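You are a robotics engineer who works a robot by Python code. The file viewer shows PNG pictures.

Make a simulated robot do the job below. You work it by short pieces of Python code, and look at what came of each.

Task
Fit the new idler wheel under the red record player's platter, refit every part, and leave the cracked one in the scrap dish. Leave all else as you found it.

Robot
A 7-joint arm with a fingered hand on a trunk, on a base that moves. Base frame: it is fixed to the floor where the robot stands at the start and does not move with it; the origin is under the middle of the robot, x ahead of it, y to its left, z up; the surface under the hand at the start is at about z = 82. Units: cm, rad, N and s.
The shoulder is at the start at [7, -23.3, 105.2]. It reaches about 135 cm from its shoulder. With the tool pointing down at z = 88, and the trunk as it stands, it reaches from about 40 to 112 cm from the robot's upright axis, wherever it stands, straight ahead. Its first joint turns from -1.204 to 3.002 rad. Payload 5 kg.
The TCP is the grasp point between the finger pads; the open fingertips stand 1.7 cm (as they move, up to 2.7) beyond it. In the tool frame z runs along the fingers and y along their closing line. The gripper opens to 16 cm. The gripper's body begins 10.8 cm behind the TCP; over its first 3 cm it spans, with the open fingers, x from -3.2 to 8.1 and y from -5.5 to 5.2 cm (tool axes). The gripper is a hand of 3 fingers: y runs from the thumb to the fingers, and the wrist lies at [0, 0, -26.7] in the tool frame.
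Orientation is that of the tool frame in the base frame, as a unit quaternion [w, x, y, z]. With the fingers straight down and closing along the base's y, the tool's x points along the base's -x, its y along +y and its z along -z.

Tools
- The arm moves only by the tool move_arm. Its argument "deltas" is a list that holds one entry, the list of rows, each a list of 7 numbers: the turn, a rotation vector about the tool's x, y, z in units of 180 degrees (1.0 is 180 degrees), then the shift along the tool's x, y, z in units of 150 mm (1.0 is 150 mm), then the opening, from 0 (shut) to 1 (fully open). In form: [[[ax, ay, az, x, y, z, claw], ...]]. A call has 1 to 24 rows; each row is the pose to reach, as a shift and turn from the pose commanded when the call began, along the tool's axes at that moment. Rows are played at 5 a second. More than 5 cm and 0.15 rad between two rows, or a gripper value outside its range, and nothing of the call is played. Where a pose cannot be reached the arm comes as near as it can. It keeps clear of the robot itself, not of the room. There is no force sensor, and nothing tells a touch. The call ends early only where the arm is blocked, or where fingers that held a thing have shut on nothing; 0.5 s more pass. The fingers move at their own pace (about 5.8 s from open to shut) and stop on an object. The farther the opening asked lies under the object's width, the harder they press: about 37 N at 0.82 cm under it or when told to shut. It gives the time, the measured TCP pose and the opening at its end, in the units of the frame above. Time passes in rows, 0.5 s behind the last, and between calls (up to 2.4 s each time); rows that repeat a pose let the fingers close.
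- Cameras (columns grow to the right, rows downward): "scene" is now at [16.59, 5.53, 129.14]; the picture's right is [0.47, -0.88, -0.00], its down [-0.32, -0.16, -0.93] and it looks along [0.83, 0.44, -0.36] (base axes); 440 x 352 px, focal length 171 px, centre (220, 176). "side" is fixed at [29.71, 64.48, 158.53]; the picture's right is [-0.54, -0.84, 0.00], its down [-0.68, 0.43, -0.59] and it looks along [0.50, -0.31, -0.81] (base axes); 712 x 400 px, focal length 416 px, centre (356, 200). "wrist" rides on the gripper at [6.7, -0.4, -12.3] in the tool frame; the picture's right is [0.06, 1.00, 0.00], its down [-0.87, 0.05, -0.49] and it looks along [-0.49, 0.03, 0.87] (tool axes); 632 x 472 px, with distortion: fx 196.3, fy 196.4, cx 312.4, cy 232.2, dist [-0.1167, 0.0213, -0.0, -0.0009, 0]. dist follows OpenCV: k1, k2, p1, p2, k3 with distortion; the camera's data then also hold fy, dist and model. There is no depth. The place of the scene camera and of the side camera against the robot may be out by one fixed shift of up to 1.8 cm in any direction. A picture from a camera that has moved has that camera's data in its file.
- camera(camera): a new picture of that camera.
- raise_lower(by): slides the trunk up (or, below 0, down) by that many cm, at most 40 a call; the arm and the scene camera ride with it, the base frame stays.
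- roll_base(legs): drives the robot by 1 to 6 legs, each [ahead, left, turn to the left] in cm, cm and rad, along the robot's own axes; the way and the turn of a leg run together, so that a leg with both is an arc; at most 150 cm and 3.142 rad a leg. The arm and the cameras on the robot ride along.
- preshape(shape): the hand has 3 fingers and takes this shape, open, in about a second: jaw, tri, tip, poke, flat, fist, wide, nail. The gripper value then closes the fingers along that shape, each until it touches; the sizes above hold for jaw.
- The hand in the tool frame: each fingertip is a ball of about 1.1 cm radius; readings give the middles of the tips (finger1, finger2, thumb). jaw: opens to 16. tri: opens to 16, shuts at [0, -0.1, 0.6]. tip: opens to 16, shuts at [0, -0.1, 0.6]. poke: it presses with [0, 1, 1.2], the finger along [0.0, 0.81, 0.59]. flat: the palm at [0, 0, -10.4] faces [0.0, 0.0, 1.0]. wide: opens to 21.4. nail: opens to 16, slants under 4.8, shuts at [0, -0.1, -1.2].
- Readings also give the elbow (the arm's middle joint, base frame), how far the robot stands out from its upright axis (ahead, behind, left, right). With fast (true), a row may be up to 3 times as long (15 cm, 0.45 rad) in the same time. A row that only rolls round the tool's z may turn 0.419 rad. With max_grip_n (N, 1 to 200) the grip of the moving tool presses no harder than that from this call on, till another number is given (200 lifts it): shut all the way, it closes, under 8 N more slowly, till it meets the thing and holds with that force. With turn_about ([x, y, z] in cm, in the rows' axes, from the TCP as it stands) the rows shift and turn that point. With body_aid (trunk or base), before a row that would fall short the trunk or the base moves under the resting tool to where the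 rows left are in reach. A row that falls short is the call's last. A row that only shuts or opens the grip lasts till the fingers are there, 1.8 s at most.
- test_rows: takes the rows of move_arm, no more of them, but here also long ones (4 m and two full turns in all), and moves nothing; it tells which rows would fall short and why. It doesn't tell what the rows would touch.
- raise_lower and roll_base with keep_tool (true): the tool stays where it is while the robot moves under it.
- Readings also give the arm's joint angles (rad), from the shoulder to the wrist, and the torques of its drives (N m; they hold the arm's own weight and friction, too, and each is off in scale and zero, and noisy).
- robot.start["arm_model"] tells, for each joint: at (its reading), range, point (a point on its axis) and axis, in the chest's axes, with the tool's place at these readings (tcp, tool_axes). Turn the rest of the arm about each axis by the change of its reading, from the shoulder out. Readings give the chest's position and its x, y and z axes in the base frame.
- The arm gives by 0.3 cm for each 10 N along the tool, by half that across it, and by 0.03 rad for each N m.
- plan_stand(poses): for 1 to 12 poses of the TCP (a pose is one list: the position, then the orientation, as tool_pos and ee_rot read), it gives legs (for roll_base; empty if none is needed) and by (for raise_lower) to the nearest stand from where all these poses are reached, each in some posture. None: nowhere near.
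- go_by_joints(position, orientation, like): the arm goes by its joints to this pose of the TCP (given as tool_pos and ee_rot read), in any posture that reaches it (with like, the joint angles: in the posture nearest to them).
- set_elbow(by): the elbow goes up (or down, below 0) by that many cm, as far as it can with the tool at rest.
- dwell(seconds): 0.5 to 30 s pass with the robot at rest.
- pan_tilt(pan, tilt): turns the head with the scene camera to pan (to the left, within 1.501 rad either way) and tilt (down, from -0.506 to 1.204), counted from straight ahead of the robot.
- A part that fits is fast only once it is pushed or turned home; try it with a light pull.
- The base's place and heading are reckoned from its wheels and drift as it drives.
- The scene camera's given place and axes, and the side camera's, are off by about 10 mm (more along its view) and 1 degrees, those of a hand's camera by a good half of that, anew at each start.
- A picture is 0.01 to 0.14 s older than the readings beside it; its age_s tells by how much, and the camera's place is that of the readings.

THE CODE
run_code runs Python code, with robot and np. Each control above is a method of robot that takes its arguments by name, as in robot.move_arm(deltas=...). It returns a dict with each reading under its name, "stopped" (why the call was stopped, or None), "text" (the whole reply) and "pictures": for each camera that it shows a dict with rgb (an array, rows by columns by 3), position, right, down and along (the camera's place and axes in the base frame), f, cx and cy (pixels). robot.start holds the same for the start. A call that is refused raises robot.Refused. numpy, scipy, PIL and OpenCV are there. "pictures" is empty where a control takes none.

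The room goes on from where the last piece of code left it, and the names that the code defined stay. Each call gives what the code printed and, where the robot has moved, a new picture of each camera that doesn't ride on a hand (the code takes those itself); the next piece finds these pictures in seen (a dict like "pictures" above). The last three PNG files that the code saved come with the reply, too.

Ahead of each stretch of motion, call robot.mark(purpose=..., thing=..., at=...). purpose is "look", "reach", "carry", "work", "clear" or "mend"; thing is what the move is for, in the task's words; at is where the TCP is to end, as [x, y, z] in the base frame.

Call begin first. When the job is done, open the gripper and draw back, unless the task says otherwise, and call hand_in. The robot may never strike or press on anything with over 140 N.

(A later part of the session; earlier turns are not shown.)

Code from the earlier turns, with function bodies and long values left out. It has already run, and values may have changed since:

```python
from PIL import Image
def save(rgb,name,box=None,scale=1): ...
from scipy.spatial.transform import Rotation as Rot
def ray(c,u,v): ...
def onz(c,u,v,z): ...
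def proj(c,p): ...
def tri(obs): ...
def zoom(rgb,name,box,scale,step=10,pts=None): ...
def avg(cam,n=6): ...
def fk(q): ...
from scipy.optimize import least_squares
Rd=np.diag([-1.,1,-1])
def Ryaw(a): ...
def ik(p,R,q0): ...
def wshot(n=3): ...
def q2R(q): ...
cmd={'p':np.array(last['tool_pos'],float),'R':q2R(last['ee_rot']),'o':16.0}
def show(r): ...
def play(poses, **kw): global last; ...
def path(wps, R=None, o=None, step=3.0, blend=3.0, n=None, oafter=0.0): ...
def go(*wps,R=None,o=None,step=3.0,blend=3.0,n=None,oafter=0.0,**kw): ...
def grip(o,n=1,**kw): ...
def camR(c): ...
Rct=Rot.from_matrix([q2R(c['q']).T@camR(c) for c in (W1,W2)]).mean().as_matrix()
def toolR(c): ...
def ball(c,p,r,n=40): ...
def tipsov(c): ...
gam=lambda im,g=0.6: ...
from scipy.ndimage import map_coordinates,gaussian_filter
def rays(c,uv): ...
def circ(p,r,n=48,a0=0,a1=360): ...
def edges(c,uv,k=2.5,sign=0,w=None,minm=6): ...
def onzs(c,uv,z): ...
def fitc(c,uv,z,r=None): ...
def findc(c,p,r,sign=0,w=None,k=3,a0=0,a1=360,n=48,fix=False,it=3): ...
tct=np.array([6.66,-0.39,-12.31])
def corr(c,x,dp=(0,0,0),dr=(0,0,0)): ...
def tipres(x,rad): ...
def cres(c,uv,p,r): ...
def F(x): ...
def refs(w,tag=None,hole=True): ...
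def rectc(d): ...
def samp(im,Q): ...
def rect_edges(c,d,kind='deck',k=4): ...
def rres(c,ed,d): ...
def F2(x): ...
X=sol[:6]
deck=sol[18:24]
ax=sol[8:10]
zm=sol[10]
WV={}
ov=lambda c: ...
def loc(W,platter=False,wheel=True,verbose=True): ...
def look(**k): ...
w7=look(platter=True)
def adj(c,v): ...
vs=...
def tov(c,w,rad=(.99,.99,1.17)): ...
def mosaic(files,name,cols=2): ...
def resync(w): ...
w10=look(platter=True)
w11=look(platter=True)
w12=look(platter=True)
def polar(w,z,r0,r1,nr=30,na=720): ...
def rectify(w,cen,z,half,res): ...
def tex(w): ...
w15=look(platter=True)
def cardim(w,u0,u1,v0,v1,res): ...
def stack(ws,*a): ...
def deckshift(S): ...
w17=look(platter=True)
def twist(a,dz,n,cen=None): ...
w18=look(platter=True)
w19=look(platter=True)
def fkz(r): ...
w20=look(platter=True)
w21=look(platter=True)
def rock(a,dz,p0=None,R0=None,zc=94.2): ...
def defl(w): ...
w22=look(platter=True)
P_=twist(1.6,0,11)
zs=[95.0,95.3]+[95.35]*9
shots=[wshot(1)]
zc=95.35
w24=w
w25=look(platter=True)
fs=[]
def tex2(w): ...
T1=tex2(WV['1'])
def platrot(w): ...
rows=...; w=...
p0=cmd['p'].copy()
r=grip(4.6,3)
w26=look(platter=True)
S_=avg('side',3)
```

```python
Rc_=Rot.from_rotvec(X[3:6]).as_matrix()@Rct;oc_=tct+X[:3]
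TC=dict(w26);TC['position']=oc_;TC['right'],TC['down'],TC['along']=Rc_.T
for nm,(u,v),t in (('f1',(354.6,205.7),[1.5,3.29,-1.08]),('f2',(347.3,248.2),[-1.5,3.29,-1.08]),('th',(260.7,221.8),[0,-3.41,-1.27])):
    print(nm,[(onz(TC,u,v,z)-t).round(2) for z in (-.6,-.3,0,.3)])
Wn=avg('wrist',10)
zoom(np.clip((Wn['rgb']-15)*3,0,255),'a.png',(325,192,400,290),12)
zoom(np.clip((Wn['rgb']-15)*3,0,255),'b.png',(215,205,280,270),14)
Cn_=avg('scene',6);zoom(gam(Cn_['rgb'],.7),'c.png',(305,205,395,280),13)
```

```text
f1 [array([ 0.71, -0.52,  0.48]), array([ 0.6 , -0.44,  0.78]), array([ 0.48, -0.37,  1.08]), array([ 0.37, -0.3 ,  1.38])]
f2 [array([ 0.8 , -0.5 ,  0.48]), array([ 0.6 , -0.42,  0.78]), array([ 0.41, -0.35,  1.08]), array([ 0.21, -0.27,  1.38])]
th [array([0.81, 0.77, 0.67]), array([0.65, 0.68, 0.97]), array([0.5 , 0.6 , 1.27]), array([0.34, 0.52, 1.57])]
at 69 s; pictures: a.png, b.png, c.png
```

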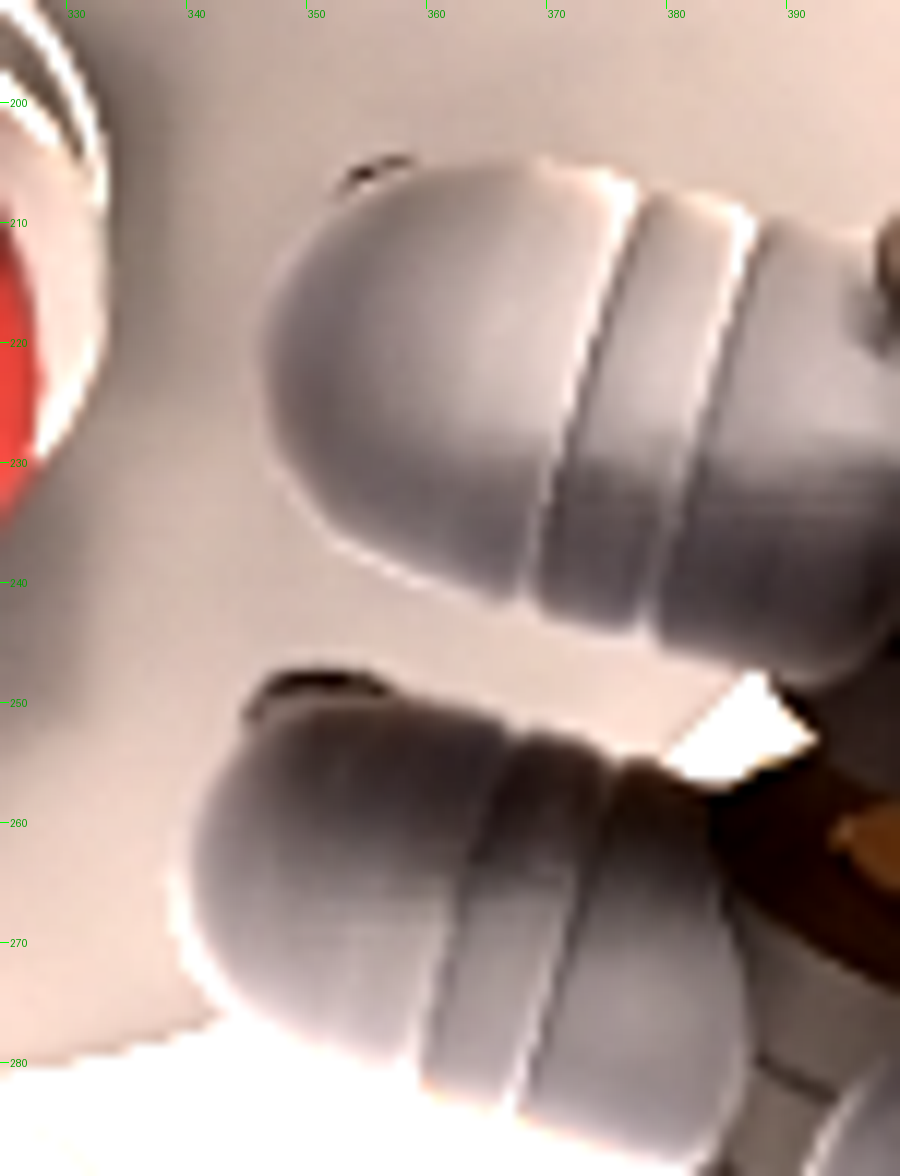

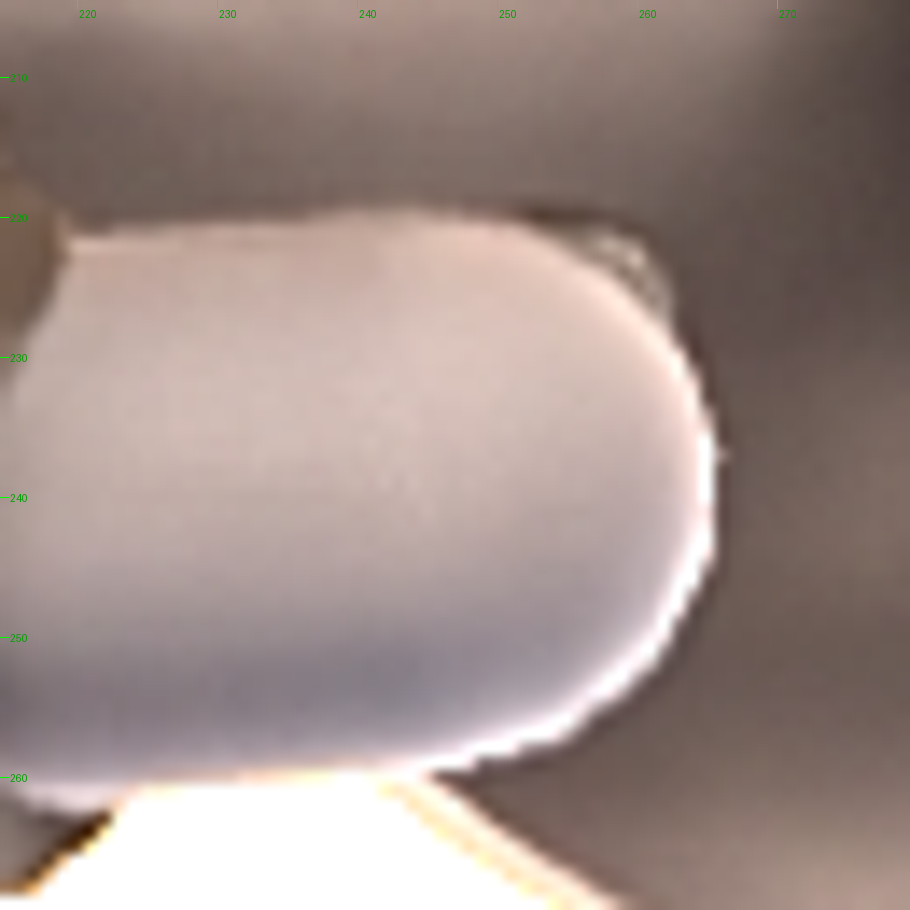

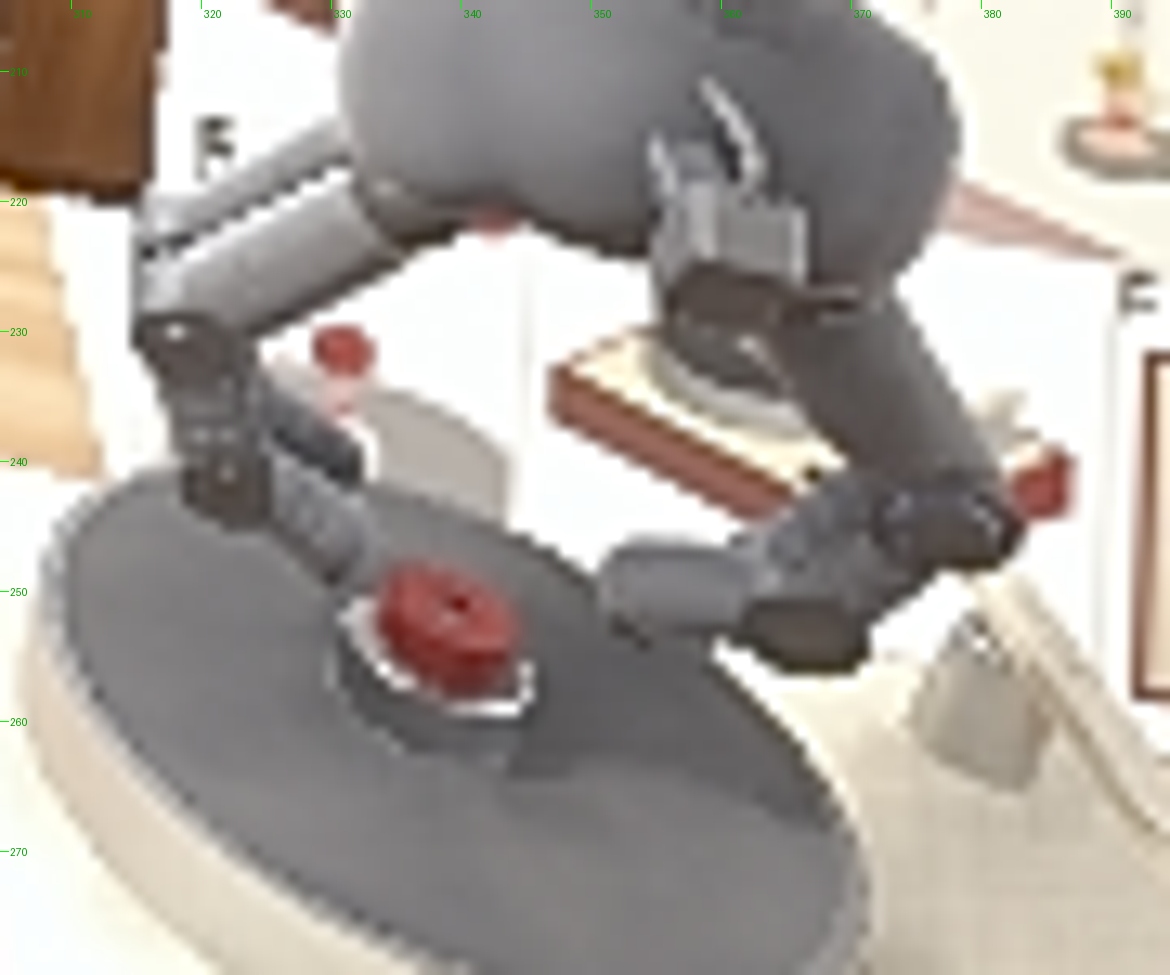

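```python
robot.mark(purpose='mend',thing="red cap, pinched with the nails at its foot",at=[74.65,38.27,93.0])
r=go([74.69,38.24,93.15],o=2.8,n=4)
p=np.array([74.69,38.24,92.85])
r=play([(p+[0,0,.2],Rd,0),(p+[0,0,.1],Rd,0)]+[(p,Rd,0)]*7)
r=robot.dwell(seconds=0.8);last=r;show(r)
w27=look(platter=True);defl(w27)
zoom(gam(w27['rgb']),'b.png',(235,180,385,290),9,pts=np.vstack([tov(w27,w27),ov(w27)]))
def radial(w): 
    T=np.array([w['tcpc']+w['Rt']@t for t in w['tips']]);print('radial',np.linalg.norm(T[:,:2]-ax,axis=1).round(2),'z',T[:,2].round(2))
for w in (WV['4'],w7,w10,w11,w12,w15,w17,w19,w21,w22,w25,w27): radial(w)
```

```text
t 69.8 stop None tcp [74.64, 38.31, 93.14] cmd [74.69 38.24 93.15] q [0.0, -0.001, 1.0, -0.001] open 2.71 tips [[1.51, 2.19, -1.27], [-1.53, 2.28, -1.34], [0.05, -2.36, -1.52]]
   j [2.15, 0.443, -2.039, 1.88, -1.227, 0.429, 1.386] tq [41.84, -3.33, 14.27, -7.75, 0.2, 0.06, 0.13] chest [2.49, 45.9, 113.2]
t 72.3 stop None tcp [74.51, 38.16, 93.0] cmd [74.69 38.24 92.85] q [-0.002, -0.002, 1.0, 0.002] open 1.49 tips [[1.55, 1.72, -1.17], [-1.49, 1.82, -1.23], [0.02, -1.94, -1.41]]
   j [2.145, 0.447, -2.037, 1.88, -1.223, 0.428, 1.384] tq [39.42, -2.99, 13.52, -8.73, 0.32, -1.06, 0.29] chest [2.44, 45.9, 113.2]
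t 73.1 stop None tcp [74.51, 38.16, 93.0] cmd [74.69 38.24 92.85] q [-0.002, -0.002, 1.0, 0.002] open 1.49 tips [[1.55, 1.72, -1.17], [-1.49, 1.82, -1.23], [0.02, -1.94, -1.41]]
   j [2.145, 0.447, -2.037, 1.88, -1.223, 0.428, 1.384] tq [39.83, -3.18, 12.67, -9.11, 0.45, -0.96, 0.23] chest [2.44, 45.9, 113.2]
loc [74.57 38.27 93.02] rot [0.0046 0.0029 0.004 ] v [ 0.035  0.098  0.05   0.001 -0.001 -0.001] [40, 18, 11, 24] 2 res 0.008
   loc-cmd [-0.12  0.03  0.17]
  defl tool: rot [-0.0046  0.0029 -0.004 ] pos [ 0.12  0.03 -0.17]
radial [2.35 2.31 2.25] z [94.17 94.14 94.45]
radial [2.27 2.33 2.43] z [93.98 94.03 94.02]
radial [2.24 2.29 2.26] z [94.15 94.06 94.15]
radial [2.19 2.29 2.26] z [94.1  94.12 94.22]
radial [2.19 2.1  2.11] z [94.27 94.23 94.36]
radial [2.26 2.28 2.24] z [94.08 94.14 94.06]
radial [2.27 2.32 2.14] z [94.16 94.22 94.16]
radial [2.22 2.22 2.27] z [94.19 94.16 94.17]
radial [2.27 2.22 2.1 ] z [94.33 94.22 94.21]
radial [2.2  2.24 2.18] z [94.35 94.21 94.08]
radial [2.17 2.25 2.2 ] z [94.48 94.34 94.17]
radial [2.22 2.13 2.16] z [94.2  94.25 94.42]
at 73 s; pictures: scene, side, b.png
```

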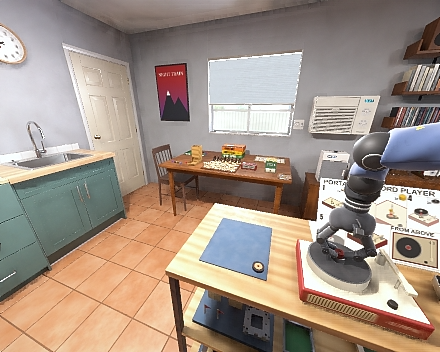

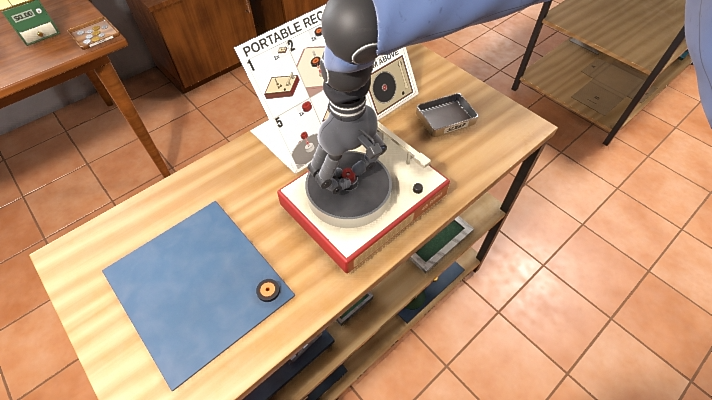

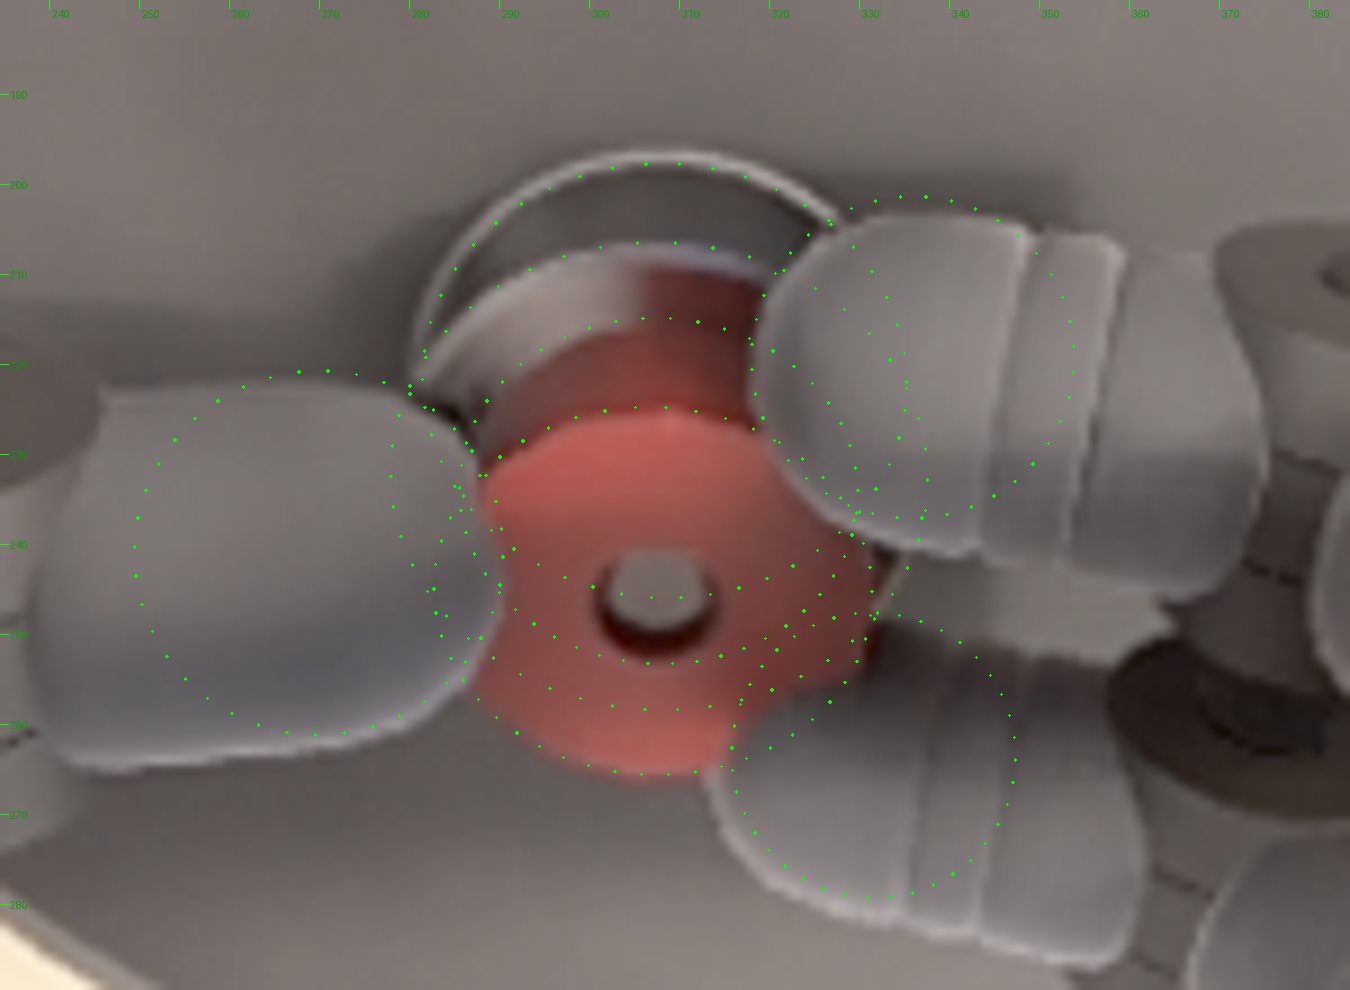

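```python
Rt6=Rot.from_rotvec([0.055,0,0]).as_matrix()@Rd
p=np.array([74.72,38.32,92.5])
r=play([(cmd['p'],Rd,2.6),(p+[0,0,.15],Rt6,2.6),(p,Rt6,2.6)])
w=look(platter=True);defl(w);radial(w)
r=grip(0,9)
w28=look(platter=True);defl(w28);radial(w28)
zoom(gam(w28['rgb']),'b.png',(235,180,385,290),9,pts=np.vstack([tov(w28,w28),ov(w28)]))
```

```text
t 75.0 stop None tcp [74.62, 38.33, 92.85] cmd [74.72 38.32 92.5 ] q [0.002, 0.0, 1.0, 0.023] open 2.72 tips [[1.53, 2.39, -1.18], [-1.48, 2.36, -1.34], [-0.02, -2.41, -1.5]]
   j [2.135, 0.475, -2.025, 1.89, -1.197, 0.417, 1.388] tq [36.58, -4.18, 11.85, -5.64, 0.72, 0.13, 0.19] chest [2.49, 45.97, 113.15]
loc [74.66 38.4  92.87] rot [ 0.0483 -0.0029  0.0011] v [-0.127  0.014  0.048 -0.001 -0.     0.   ] [40, 17, 12, 25] 2 res 0.009
   loc-cmd [-0.06  0.08  0.37]
  defl tool: rot [ 0.0067 -0.0029 -0.0012] pos [ 0.06  0.1  -0.37]
radial [2.72 2.66 2.56] z [94.16 94.33 94.25]
t 77.6 stop None tcp [74.62, 38.33, 92.84] cmd [74.72 38.32 92.5 ] q [-0.001, 0.0, 1.0, 0.023] open 1.93 tips [[1.47, 2.32, -1.07], [-1.48, 1.61, -1.32], [0.11, -2.02, -1.64]]
   j [2.133, 0.475, -2.025, 1.887, -1.197, 0.421, 1.384] tq [37.05, -4.14, 11.32, -5.49, 0.93, -0.33, 0.2] chest [2.49, 45.96, 113.14]
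loc [74.65 38.4  92.86] rot [0.0475 0.0005 0.0016] v [-0.078  0.078 -0.09   0.001  0.001  0.001] [40, 19, 11, 25] 2 res 0.008
   loc-cmd [-0.07  0.08  0.36]
  defl tool: rot [ 0.0075  0.0005 -0.0016] pos [ 0.07  0.1  -0.36]
radial [2.64 2.08 2.18] z [94.04 94.26 94.4 ]
at 78 s; pictures: scene, side, b.png
```

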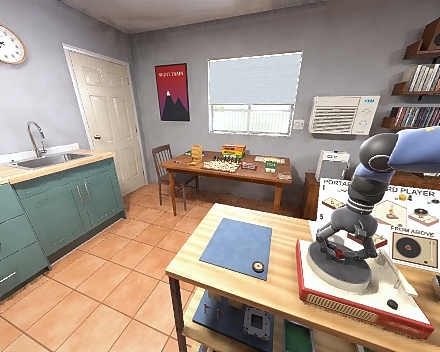

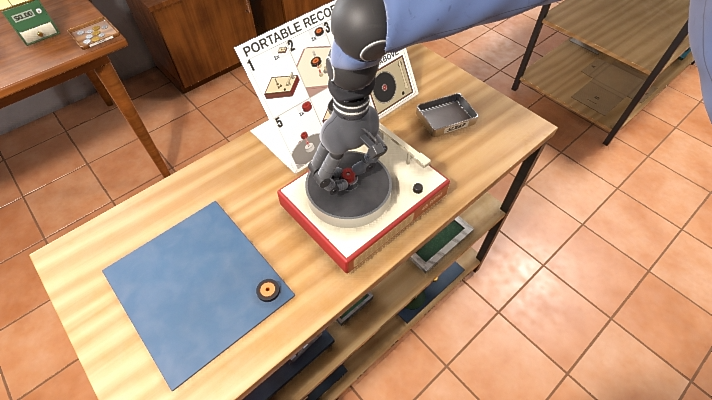

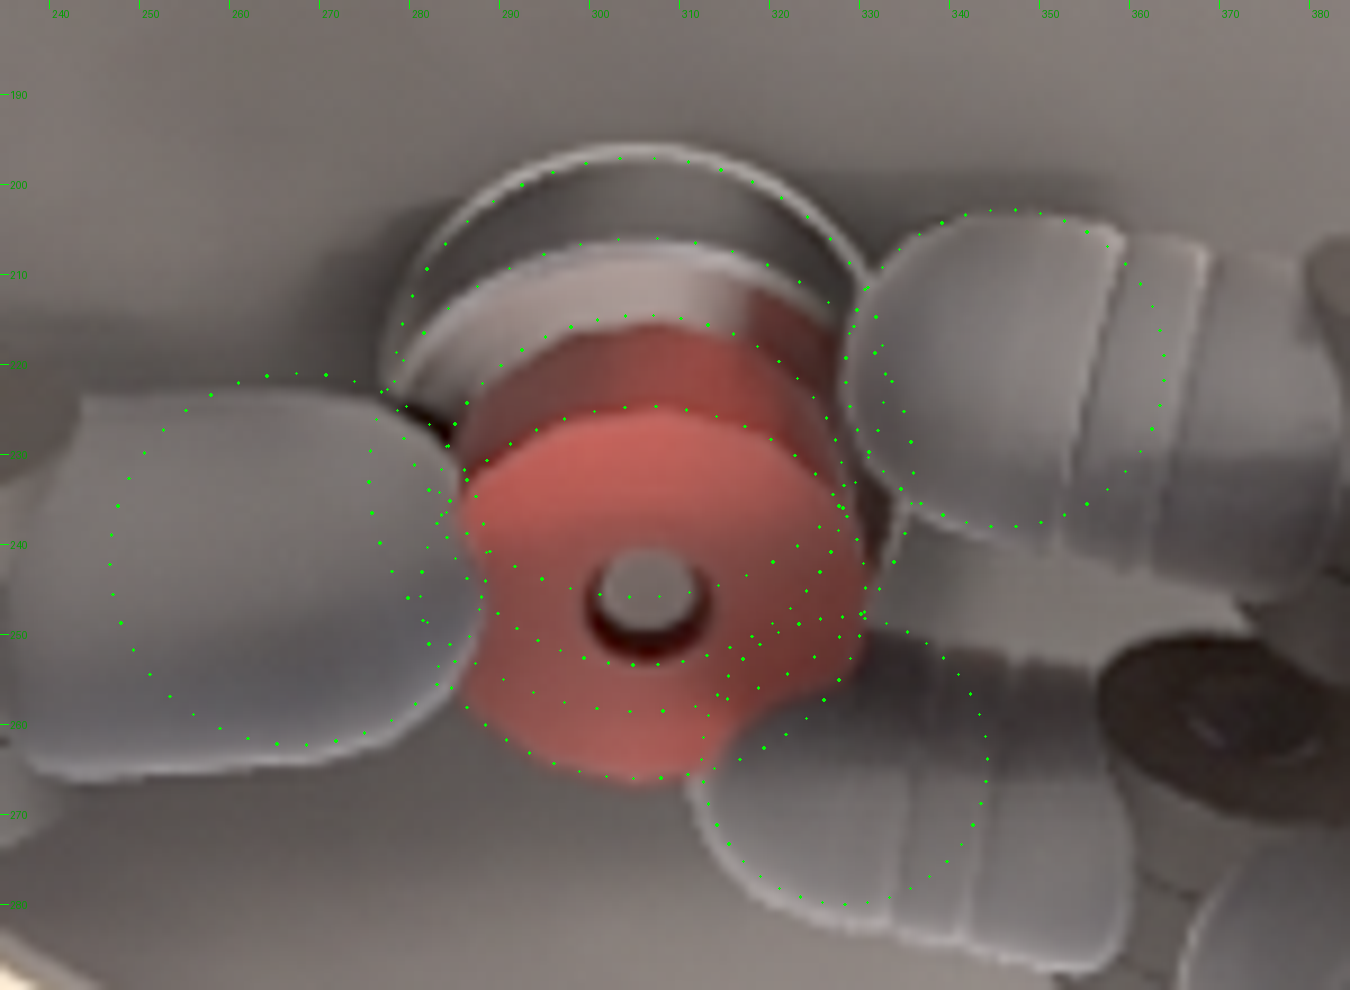

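```python
robot.mark(purpose='work',thing="red cap, pulled off the spindle with the nails",at=[74.65,38.3,96.0])
r=play([(np.array([74.72,38.30,z]),Rt6,0) for z in (93.0,93.45)])
w29=look(platter=True);defl(w29);radial(w29)
zoom(gam(w29['rgb']),'b.png',(235,180,385,290),9,pts=np.vstack([tov(w29,w29),ov(w29)]))
```

```text
t 78.4 stop None tcp [74.59, 38.3, 92.98] cmd [74.72 38.3  93.45] q [0.0, -0.001, 1.0, 0.026] open 1.65 tips [[1.59, 2.28, -0.99], [-1.49, 1.56, -1.18], [-0.03, -1.93, -1.42]]
   j [2.145, 0.478, -2.032, 1.894, -1.187, 0.426, 1.388] tq [50.48, -1.82, 19.75, -10.94, 0.05, 0.1, 0.37] chest [2.64, 45.84, 113.19]
loc [74.65 38.35 92.98] rot [ 0.0524 -0.0002  0.0036] v [ 0.053 -0.002 -0.069 -0.001 -0.001 -0.001] [40, 19, 11, 25] 2 res 0.008
   loc-cmd [-0.07  0.05 -0.47]
  defl tool: rot [ 0.0026 -0.0001 -0.0036] pos [0.07 0.02 0.47]
radial [2.63 2.02 2.13] z [94.09 94.24 94.3 ]
at 78 s; pictures: scene, side, b.png
```

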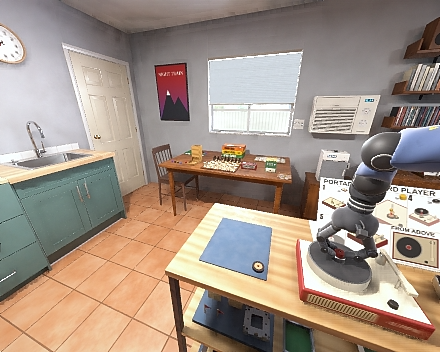

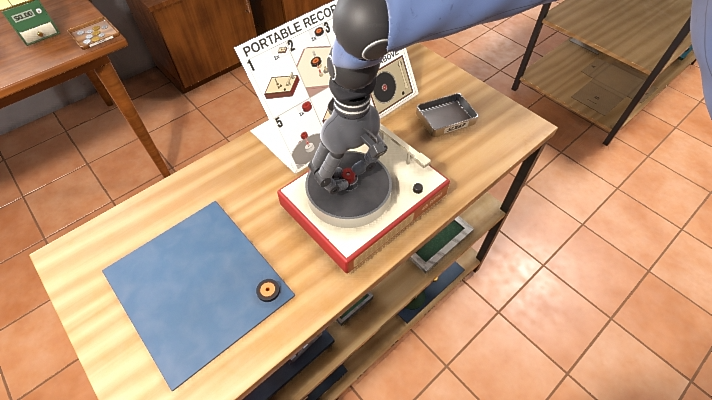

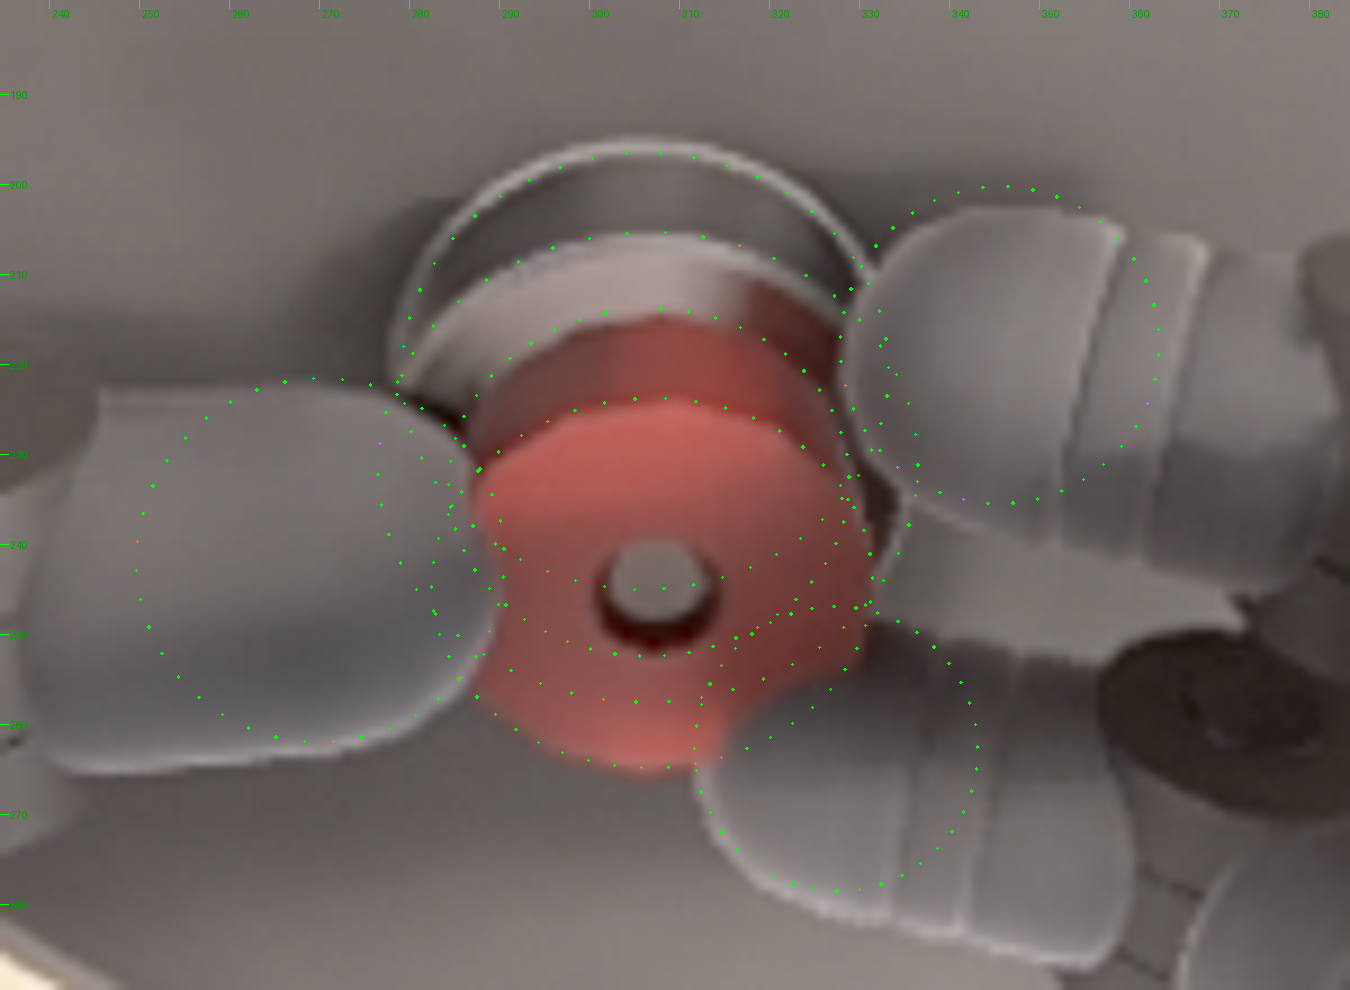

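```python
shots=[]
for zc in (93.8,94.1,94.4):
    r=play([(np.array([74.72,38.30,zc]),Rt6,0)]);shots.append((wshot(1),avg('side',1),cmd['p'].copy()))
    if r['stopped'] or r['tool_pos'][2]>zc-0.3 or r['tool_pos'][2]>93.4: break
fs=[]
for k,(W_,S_,pc) in enumerate(shots):
    w=loc(W_,platter=True);radial(w);print(w['tcpc']-pc,deckshift(S_));zoom(gam(w['rgb']),f't{k}.bmp',(255,180,365,285),6,pts=ov(w));fs.append(f't{k}.bmp')
mosaic(fs,'a.png')
```

```text
t 78.9 stop None tcp [74.59, 38.3, 93.03] cmd [74.72 38.3  93.8 ] q [-0.001, -0.001, 1.0, 0.026] open 1.51 tips [[1.59, 2.28, -0.99], [-1.52, 1.62, -1.1], [0.04, -1.92, -1.43]]
   j [2.145, 0.478, -2.032, 1.894, -1.189, 0.428, 1.388] tq [54.1, -1.19, 23.21, -13.92, 0.1, -0.68, 0.3] chest [2.68, 45.84, 113.21]
t 79.6 stop None tcp [74.55, 38.25, 93.27] cmd [74.72 38.3  94.1 ] q [-0.001, -0.002, 1.0, 0.027] open 1.36 tips [[1.45, 2.25, -0.91], [-1.52, 1.62, -1.1], [0.02, -2.05, -1.27]]
   j [2.147, 0.482, -2.028, 1.897, -1.19, 0.429, 1.388] tq [57.01, -2.25, 26.26, -14.04, 0.83, 0.2, 0.16] chest [2.81, 45.96, 113.13]
t 80.5 stop None tcp [74.65, 38.43, 93.6] cmd [74.72 38.3  94.4 ] q [-0.001, -0.002, 1.0, 0.028] open 1.33 tips [[1.45, 2.25, -0.91], [-1.53, 1.45, -1.11], [0.02, -2.05, -1.27]]
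   j [2.15, 0.482, -2.025, 1.894, -1.192, 0.435, 1.386] tq [56.92, -0.97, 25.18, -15.25, 0.71, -0.07, 0.28] chest [2.79, 45.96, 113.14]
loc [74.66 38.33 93.04] rot [0.0537 0.0011 0.0037] v [-0.126  0.037 -0.037 -0.    -0.002 -0.   ] [40, 14, 10, 25] 2 res 0.009
radial [2.61 2.08 2.15] z [94.15 94.22 94.36]
[-0.06152532  0.02675507 -0.76498446] [-0.0029  0.0075  0.0008]
loc [74.7  38.31 93.23] rot [0.055  0.0056 0.004 ] v [-0.027  0.09  -0.112 -0.001  0.005  0.   ] [40, 6, 9, 25] 2 res 0.033
radial [2.46 2.1  2.29] z [94.27 94.41 94.39]
[-0.02018984  0.00803027 -0.86601801] [ 0.0443 -0.074  -0.0018]
loc [74.76 38.39 93.67] rot [0.056  0.0041 0.0066] v [ 0.024  0.062 -0.018 -0.004  0.003  0.001] [30, 0, 9, 25] 2 res 0.062
radial [2.5  2.09 2.21] z [94.71 94.86 94.83]
[ 0.03685824  0.08884725 -0.72788684] [ 0.1888 -0.0435 -0.0095]
at 80 s; pictures: scene, side, a.png
```

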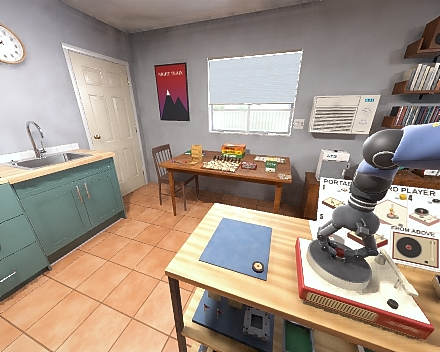

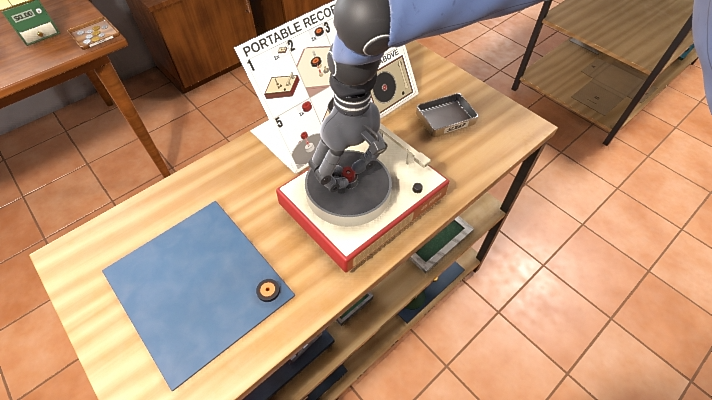

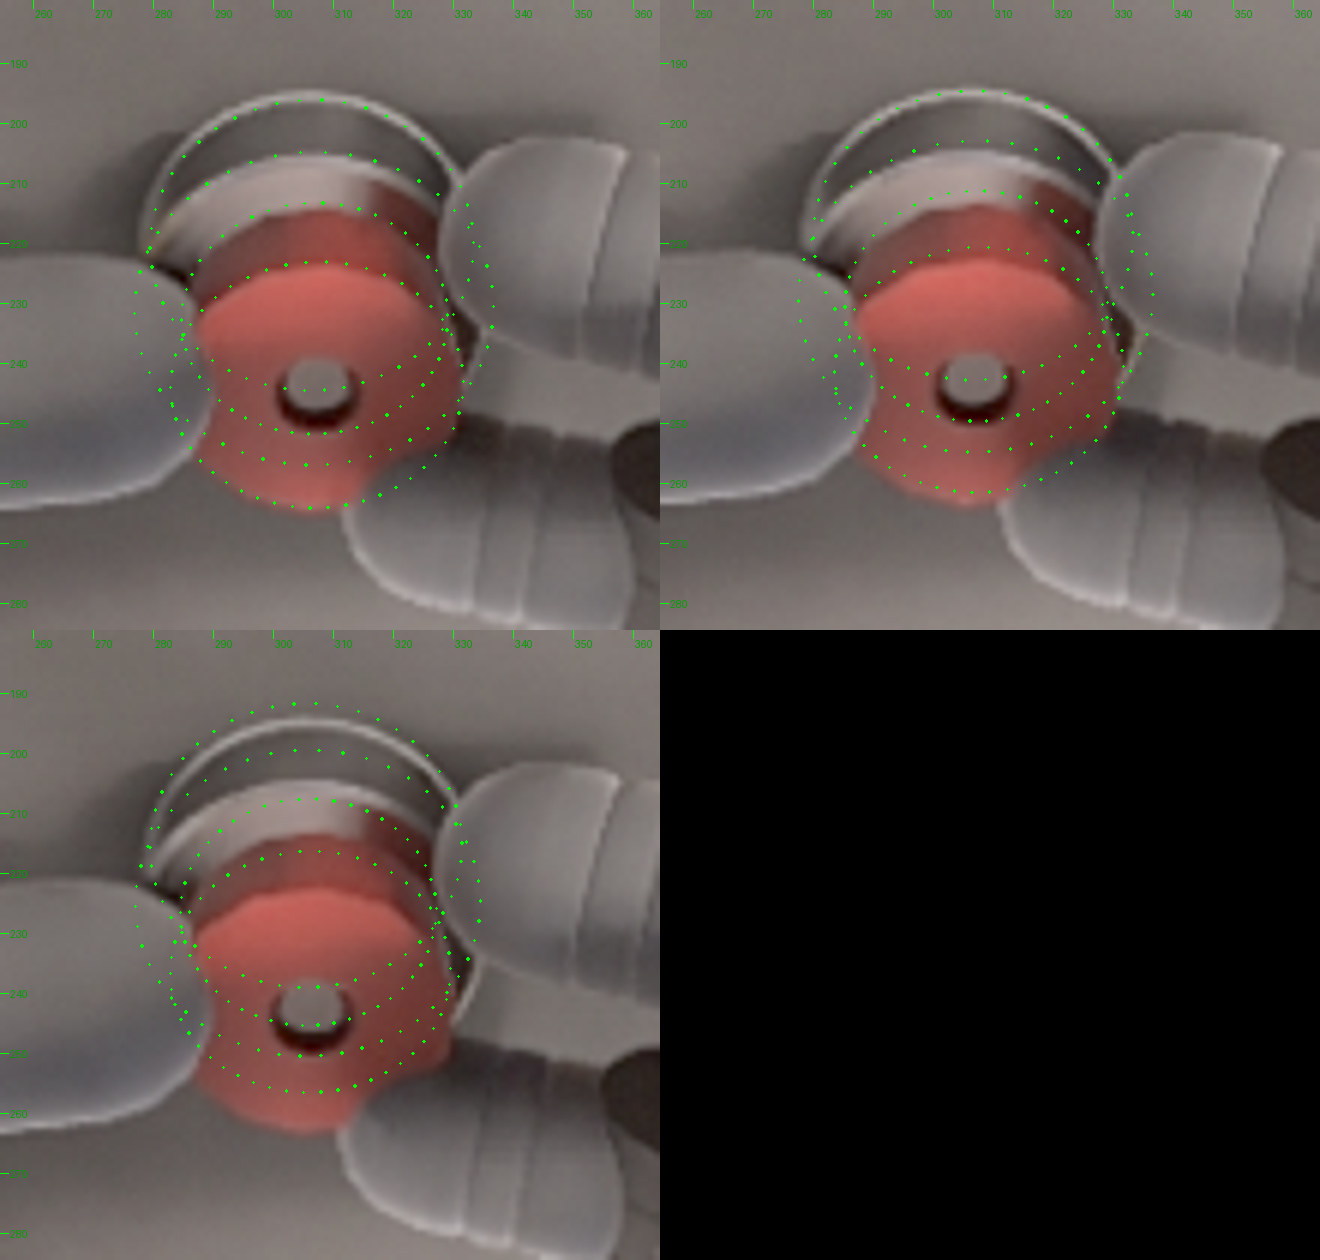

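```python
robot.mark(purpose='mend',thing="record player, let down onto its feet",at=[74.65,38.3,93.0])
r=play([(np.array([74.72,38.30,z]),Rt6,0) for z in (94.15,93.9,93.6,93.3,93.0)])
w30=look(platter=True);defl(w30);radial(w30);print(platrot(w30))
S_=avg('side',3);print(deckshift(S_))
zoom(gam(w30['rgb']),'b.png',(235,180,385,290),9,pts=np.vstack([tov(w30,w30),ov(w30)]))
zoom(w30['rgb'],'a.png',(0,0,632,472),2,50)
```

```text
t 81.8 stop None tcp [74.62, 38.39, 93.23] cmd [74.72 38.3  93.  ] q [0.0, 0.0, 1.0, 0.026] open 1.28 tips [[1.45, 2.25, -0.91], [-1.53, 1.63, -1.01], [0.02, -1.87, -1.23]]
   j [2.142, 0.478, -2.023, 1.892, -1.196, 0.426, 1.388] tq [52.49, -0.29, 21.88, -11.18, -0.73, 0.62, 0.37] chest [2.88, 45.82, 113.23]
loc [74.68 38.23 93.27] rot [ 0.0565 -0.0007  0.0068] v [-0.036 -0.314  0.133  0.003 -0.     0.003] [40, 18, 10, 18] 2 res 0.016
   loc-cmd [-0.04 -0.07  0.27]
  defl tool: rot [-0.0015 -0.0005 -0.0069] pos [ 0.04 -0.05 -0.28]
radial [2.41 2.05 2.18] z [94.31 94.38 94.4 ]
(np.float64(3.5), np.float64(4.7))
[ 0.0737  0.1968 -0.0065]
at 82 s; pictures: scene, side, b.png, a.png
```

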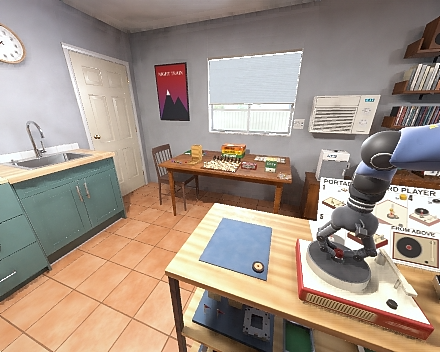

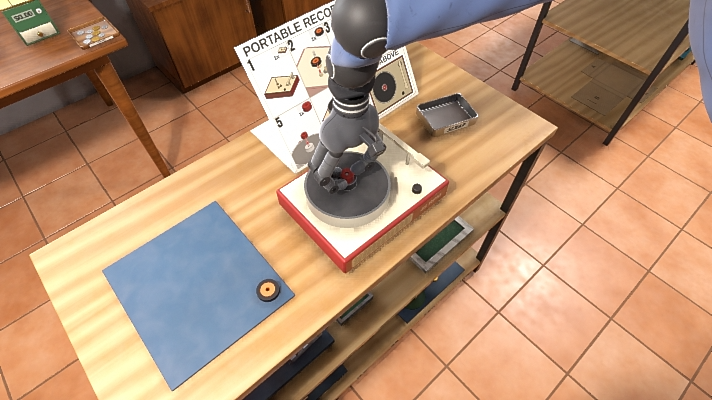

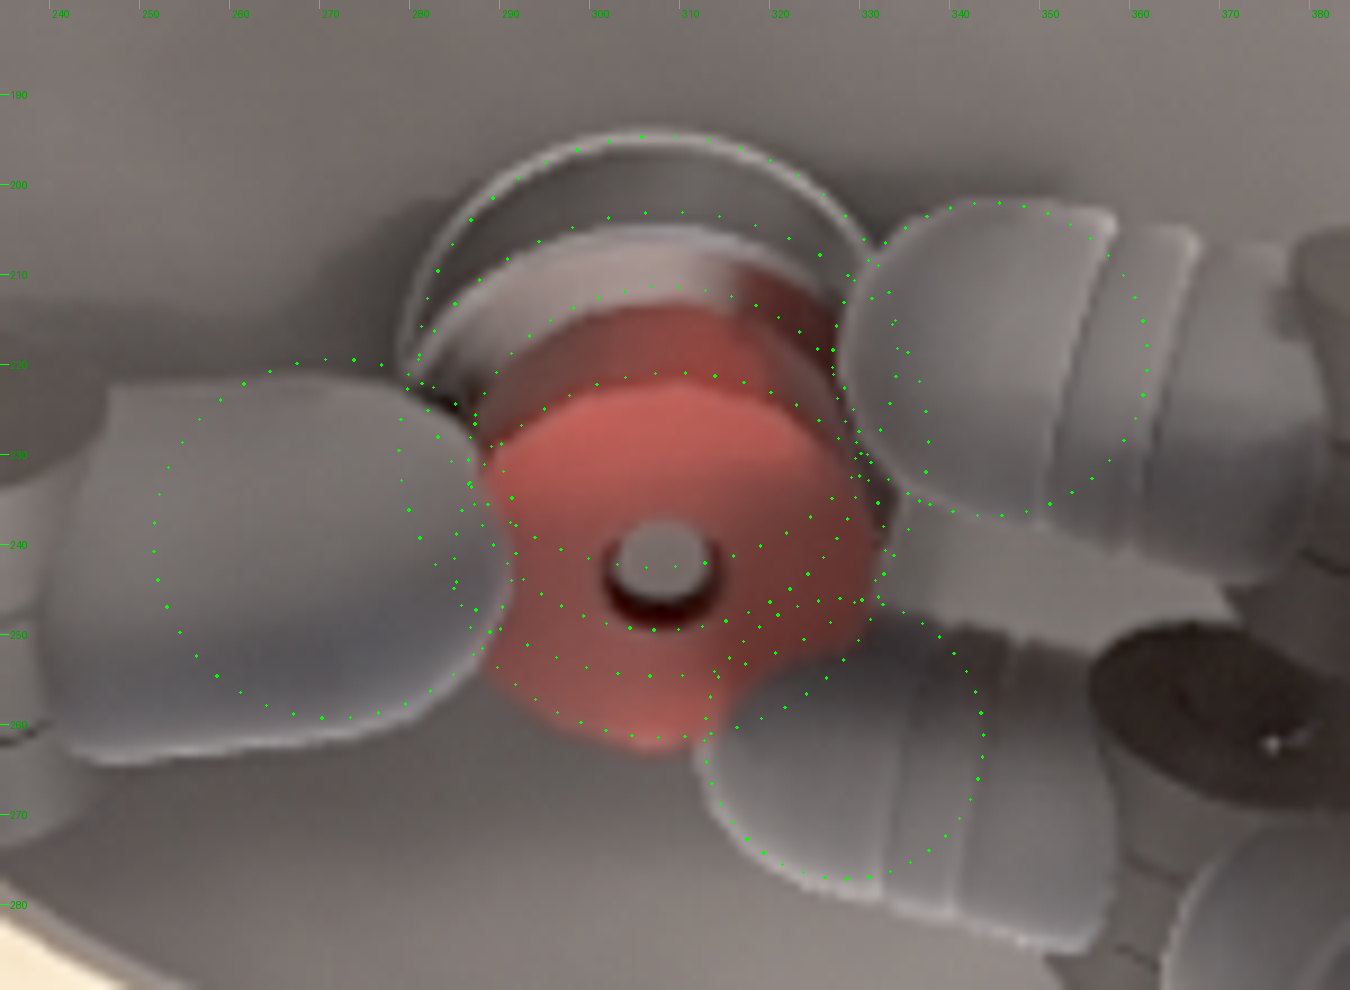

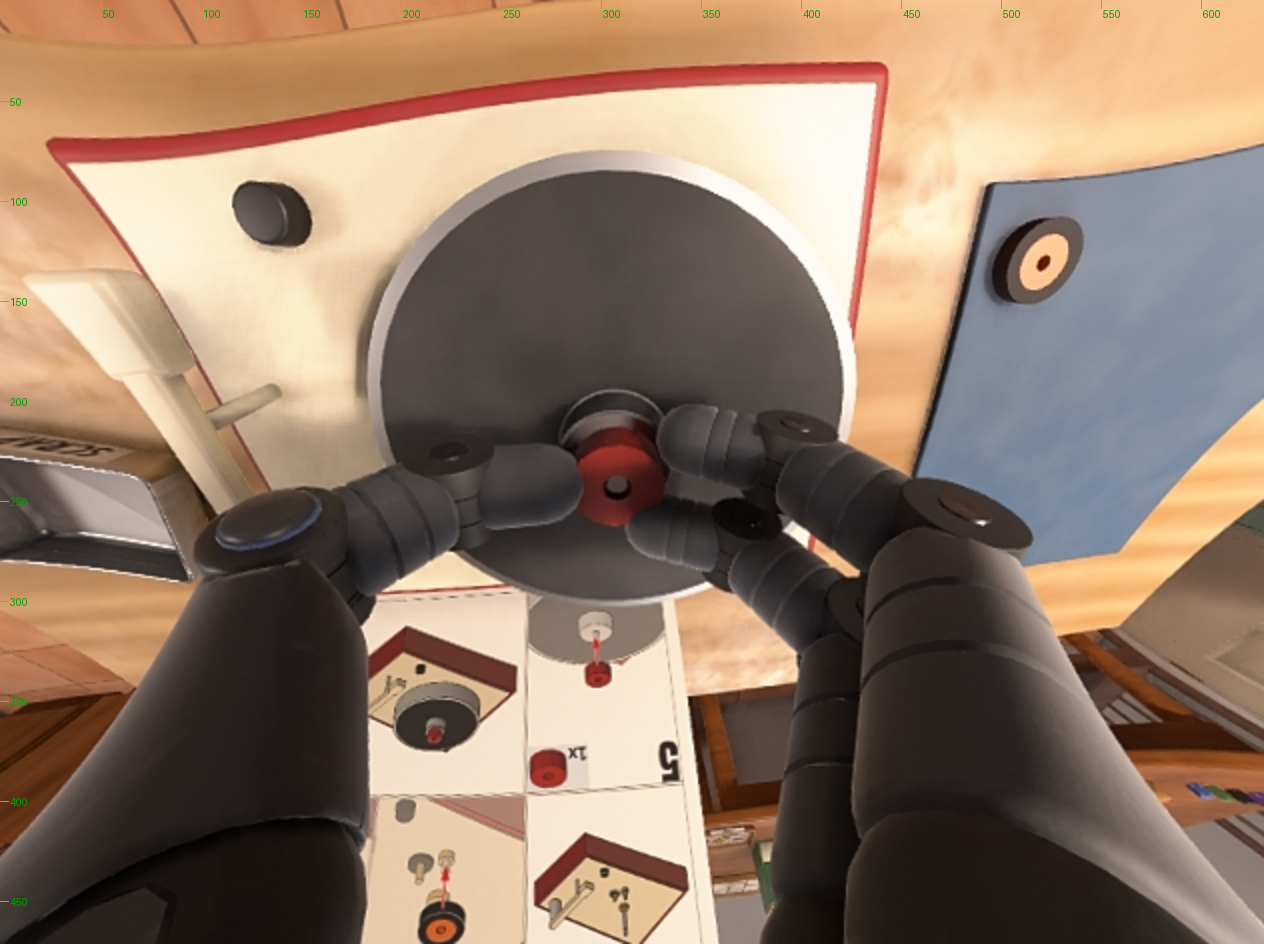

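```python
robot.mark(purpose='mend',thing="red cap, pinched with all three nails at its foot",at=[74.75,38.45,93.0])
r=play([(cmd['p'],Rt6,3.0),(np.array([74.78,38.4,93.15]),Rd,3.0)])
deck0=deck.copy();ax0=ax.copy();sh0=np.array([-0.0031,0.0196,0.0003])
def deckshift(S):
    c=adj(S,vs);v=np.zeros(3)
    for it in range(2):
        ed=rect_edges(c,deck0+[v[0],v[1],v[2],0,0,0],k=3)
        v=least_squares(lambda v:rres(c,ed,deck0+[v[0],v[1],v[2],.042,.042,0])/.05,v,loss='soft_l1').x
    return (v-sh0).round(4)
def setdeck(v):
    global deck,ax
    deck=deck0+np.r_[v,0,0,0];ax=deck[:2]+Rot.from_euler('z',v[2]).as_matrix()[:2,:2]@(ax0-deck0[:2]);print('deck',v,'ax',ax.round(3))
setdeck(deckshift(avg('side',4)))
w31=look(platter=True);defl(w31);radial(w31)
zoom(gam(w31['rgb']),'b.png',(235,180,385,290),9,pts=np.vstack([tov(w31,w31),ov(w31)]))
```

```text
t 83.7 stop None tcp [74.67, 38.63, 93.21] cmd [74.78 38.4  93.15] q [0.003, 0.0, 1.0, 0.0] open 3.14 tips [[1.55, 2.61, -1.15], [-1.49, 2.6, -1.23], [0.01, -2.69, -1.26]]
   j [2.154, 0.44, -2.044, 1.881, -1.216, 0.426, 1.393] tq [42.08, -2.92, 14.81, -7.52, 0.22, 0.04, 0.06] chest [2.65, 45.98, 113.2]
deck [ 0.0693  0.1729 -0.0067] ax [74.75  38.652]
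loc [74.72 38.52 93.15] rot [ 0.0002 -0.0054  0.0019] v [-0.021  0.143 -0.049 -0.001  0.001  0.   ] [40, 17, 12, 21] 2 res 0.007
   loc-cmd [-0.06  0.12  0.  ]
  defl tool: rot [-0.0002 -0.0054 -0.0019] pos [ 0.06  0.12 -0.  ]
radial [2.94 2.86 2.83] z [94.3  94.39 94.41]
at 84 s; pictures: scene, side, b.png
```

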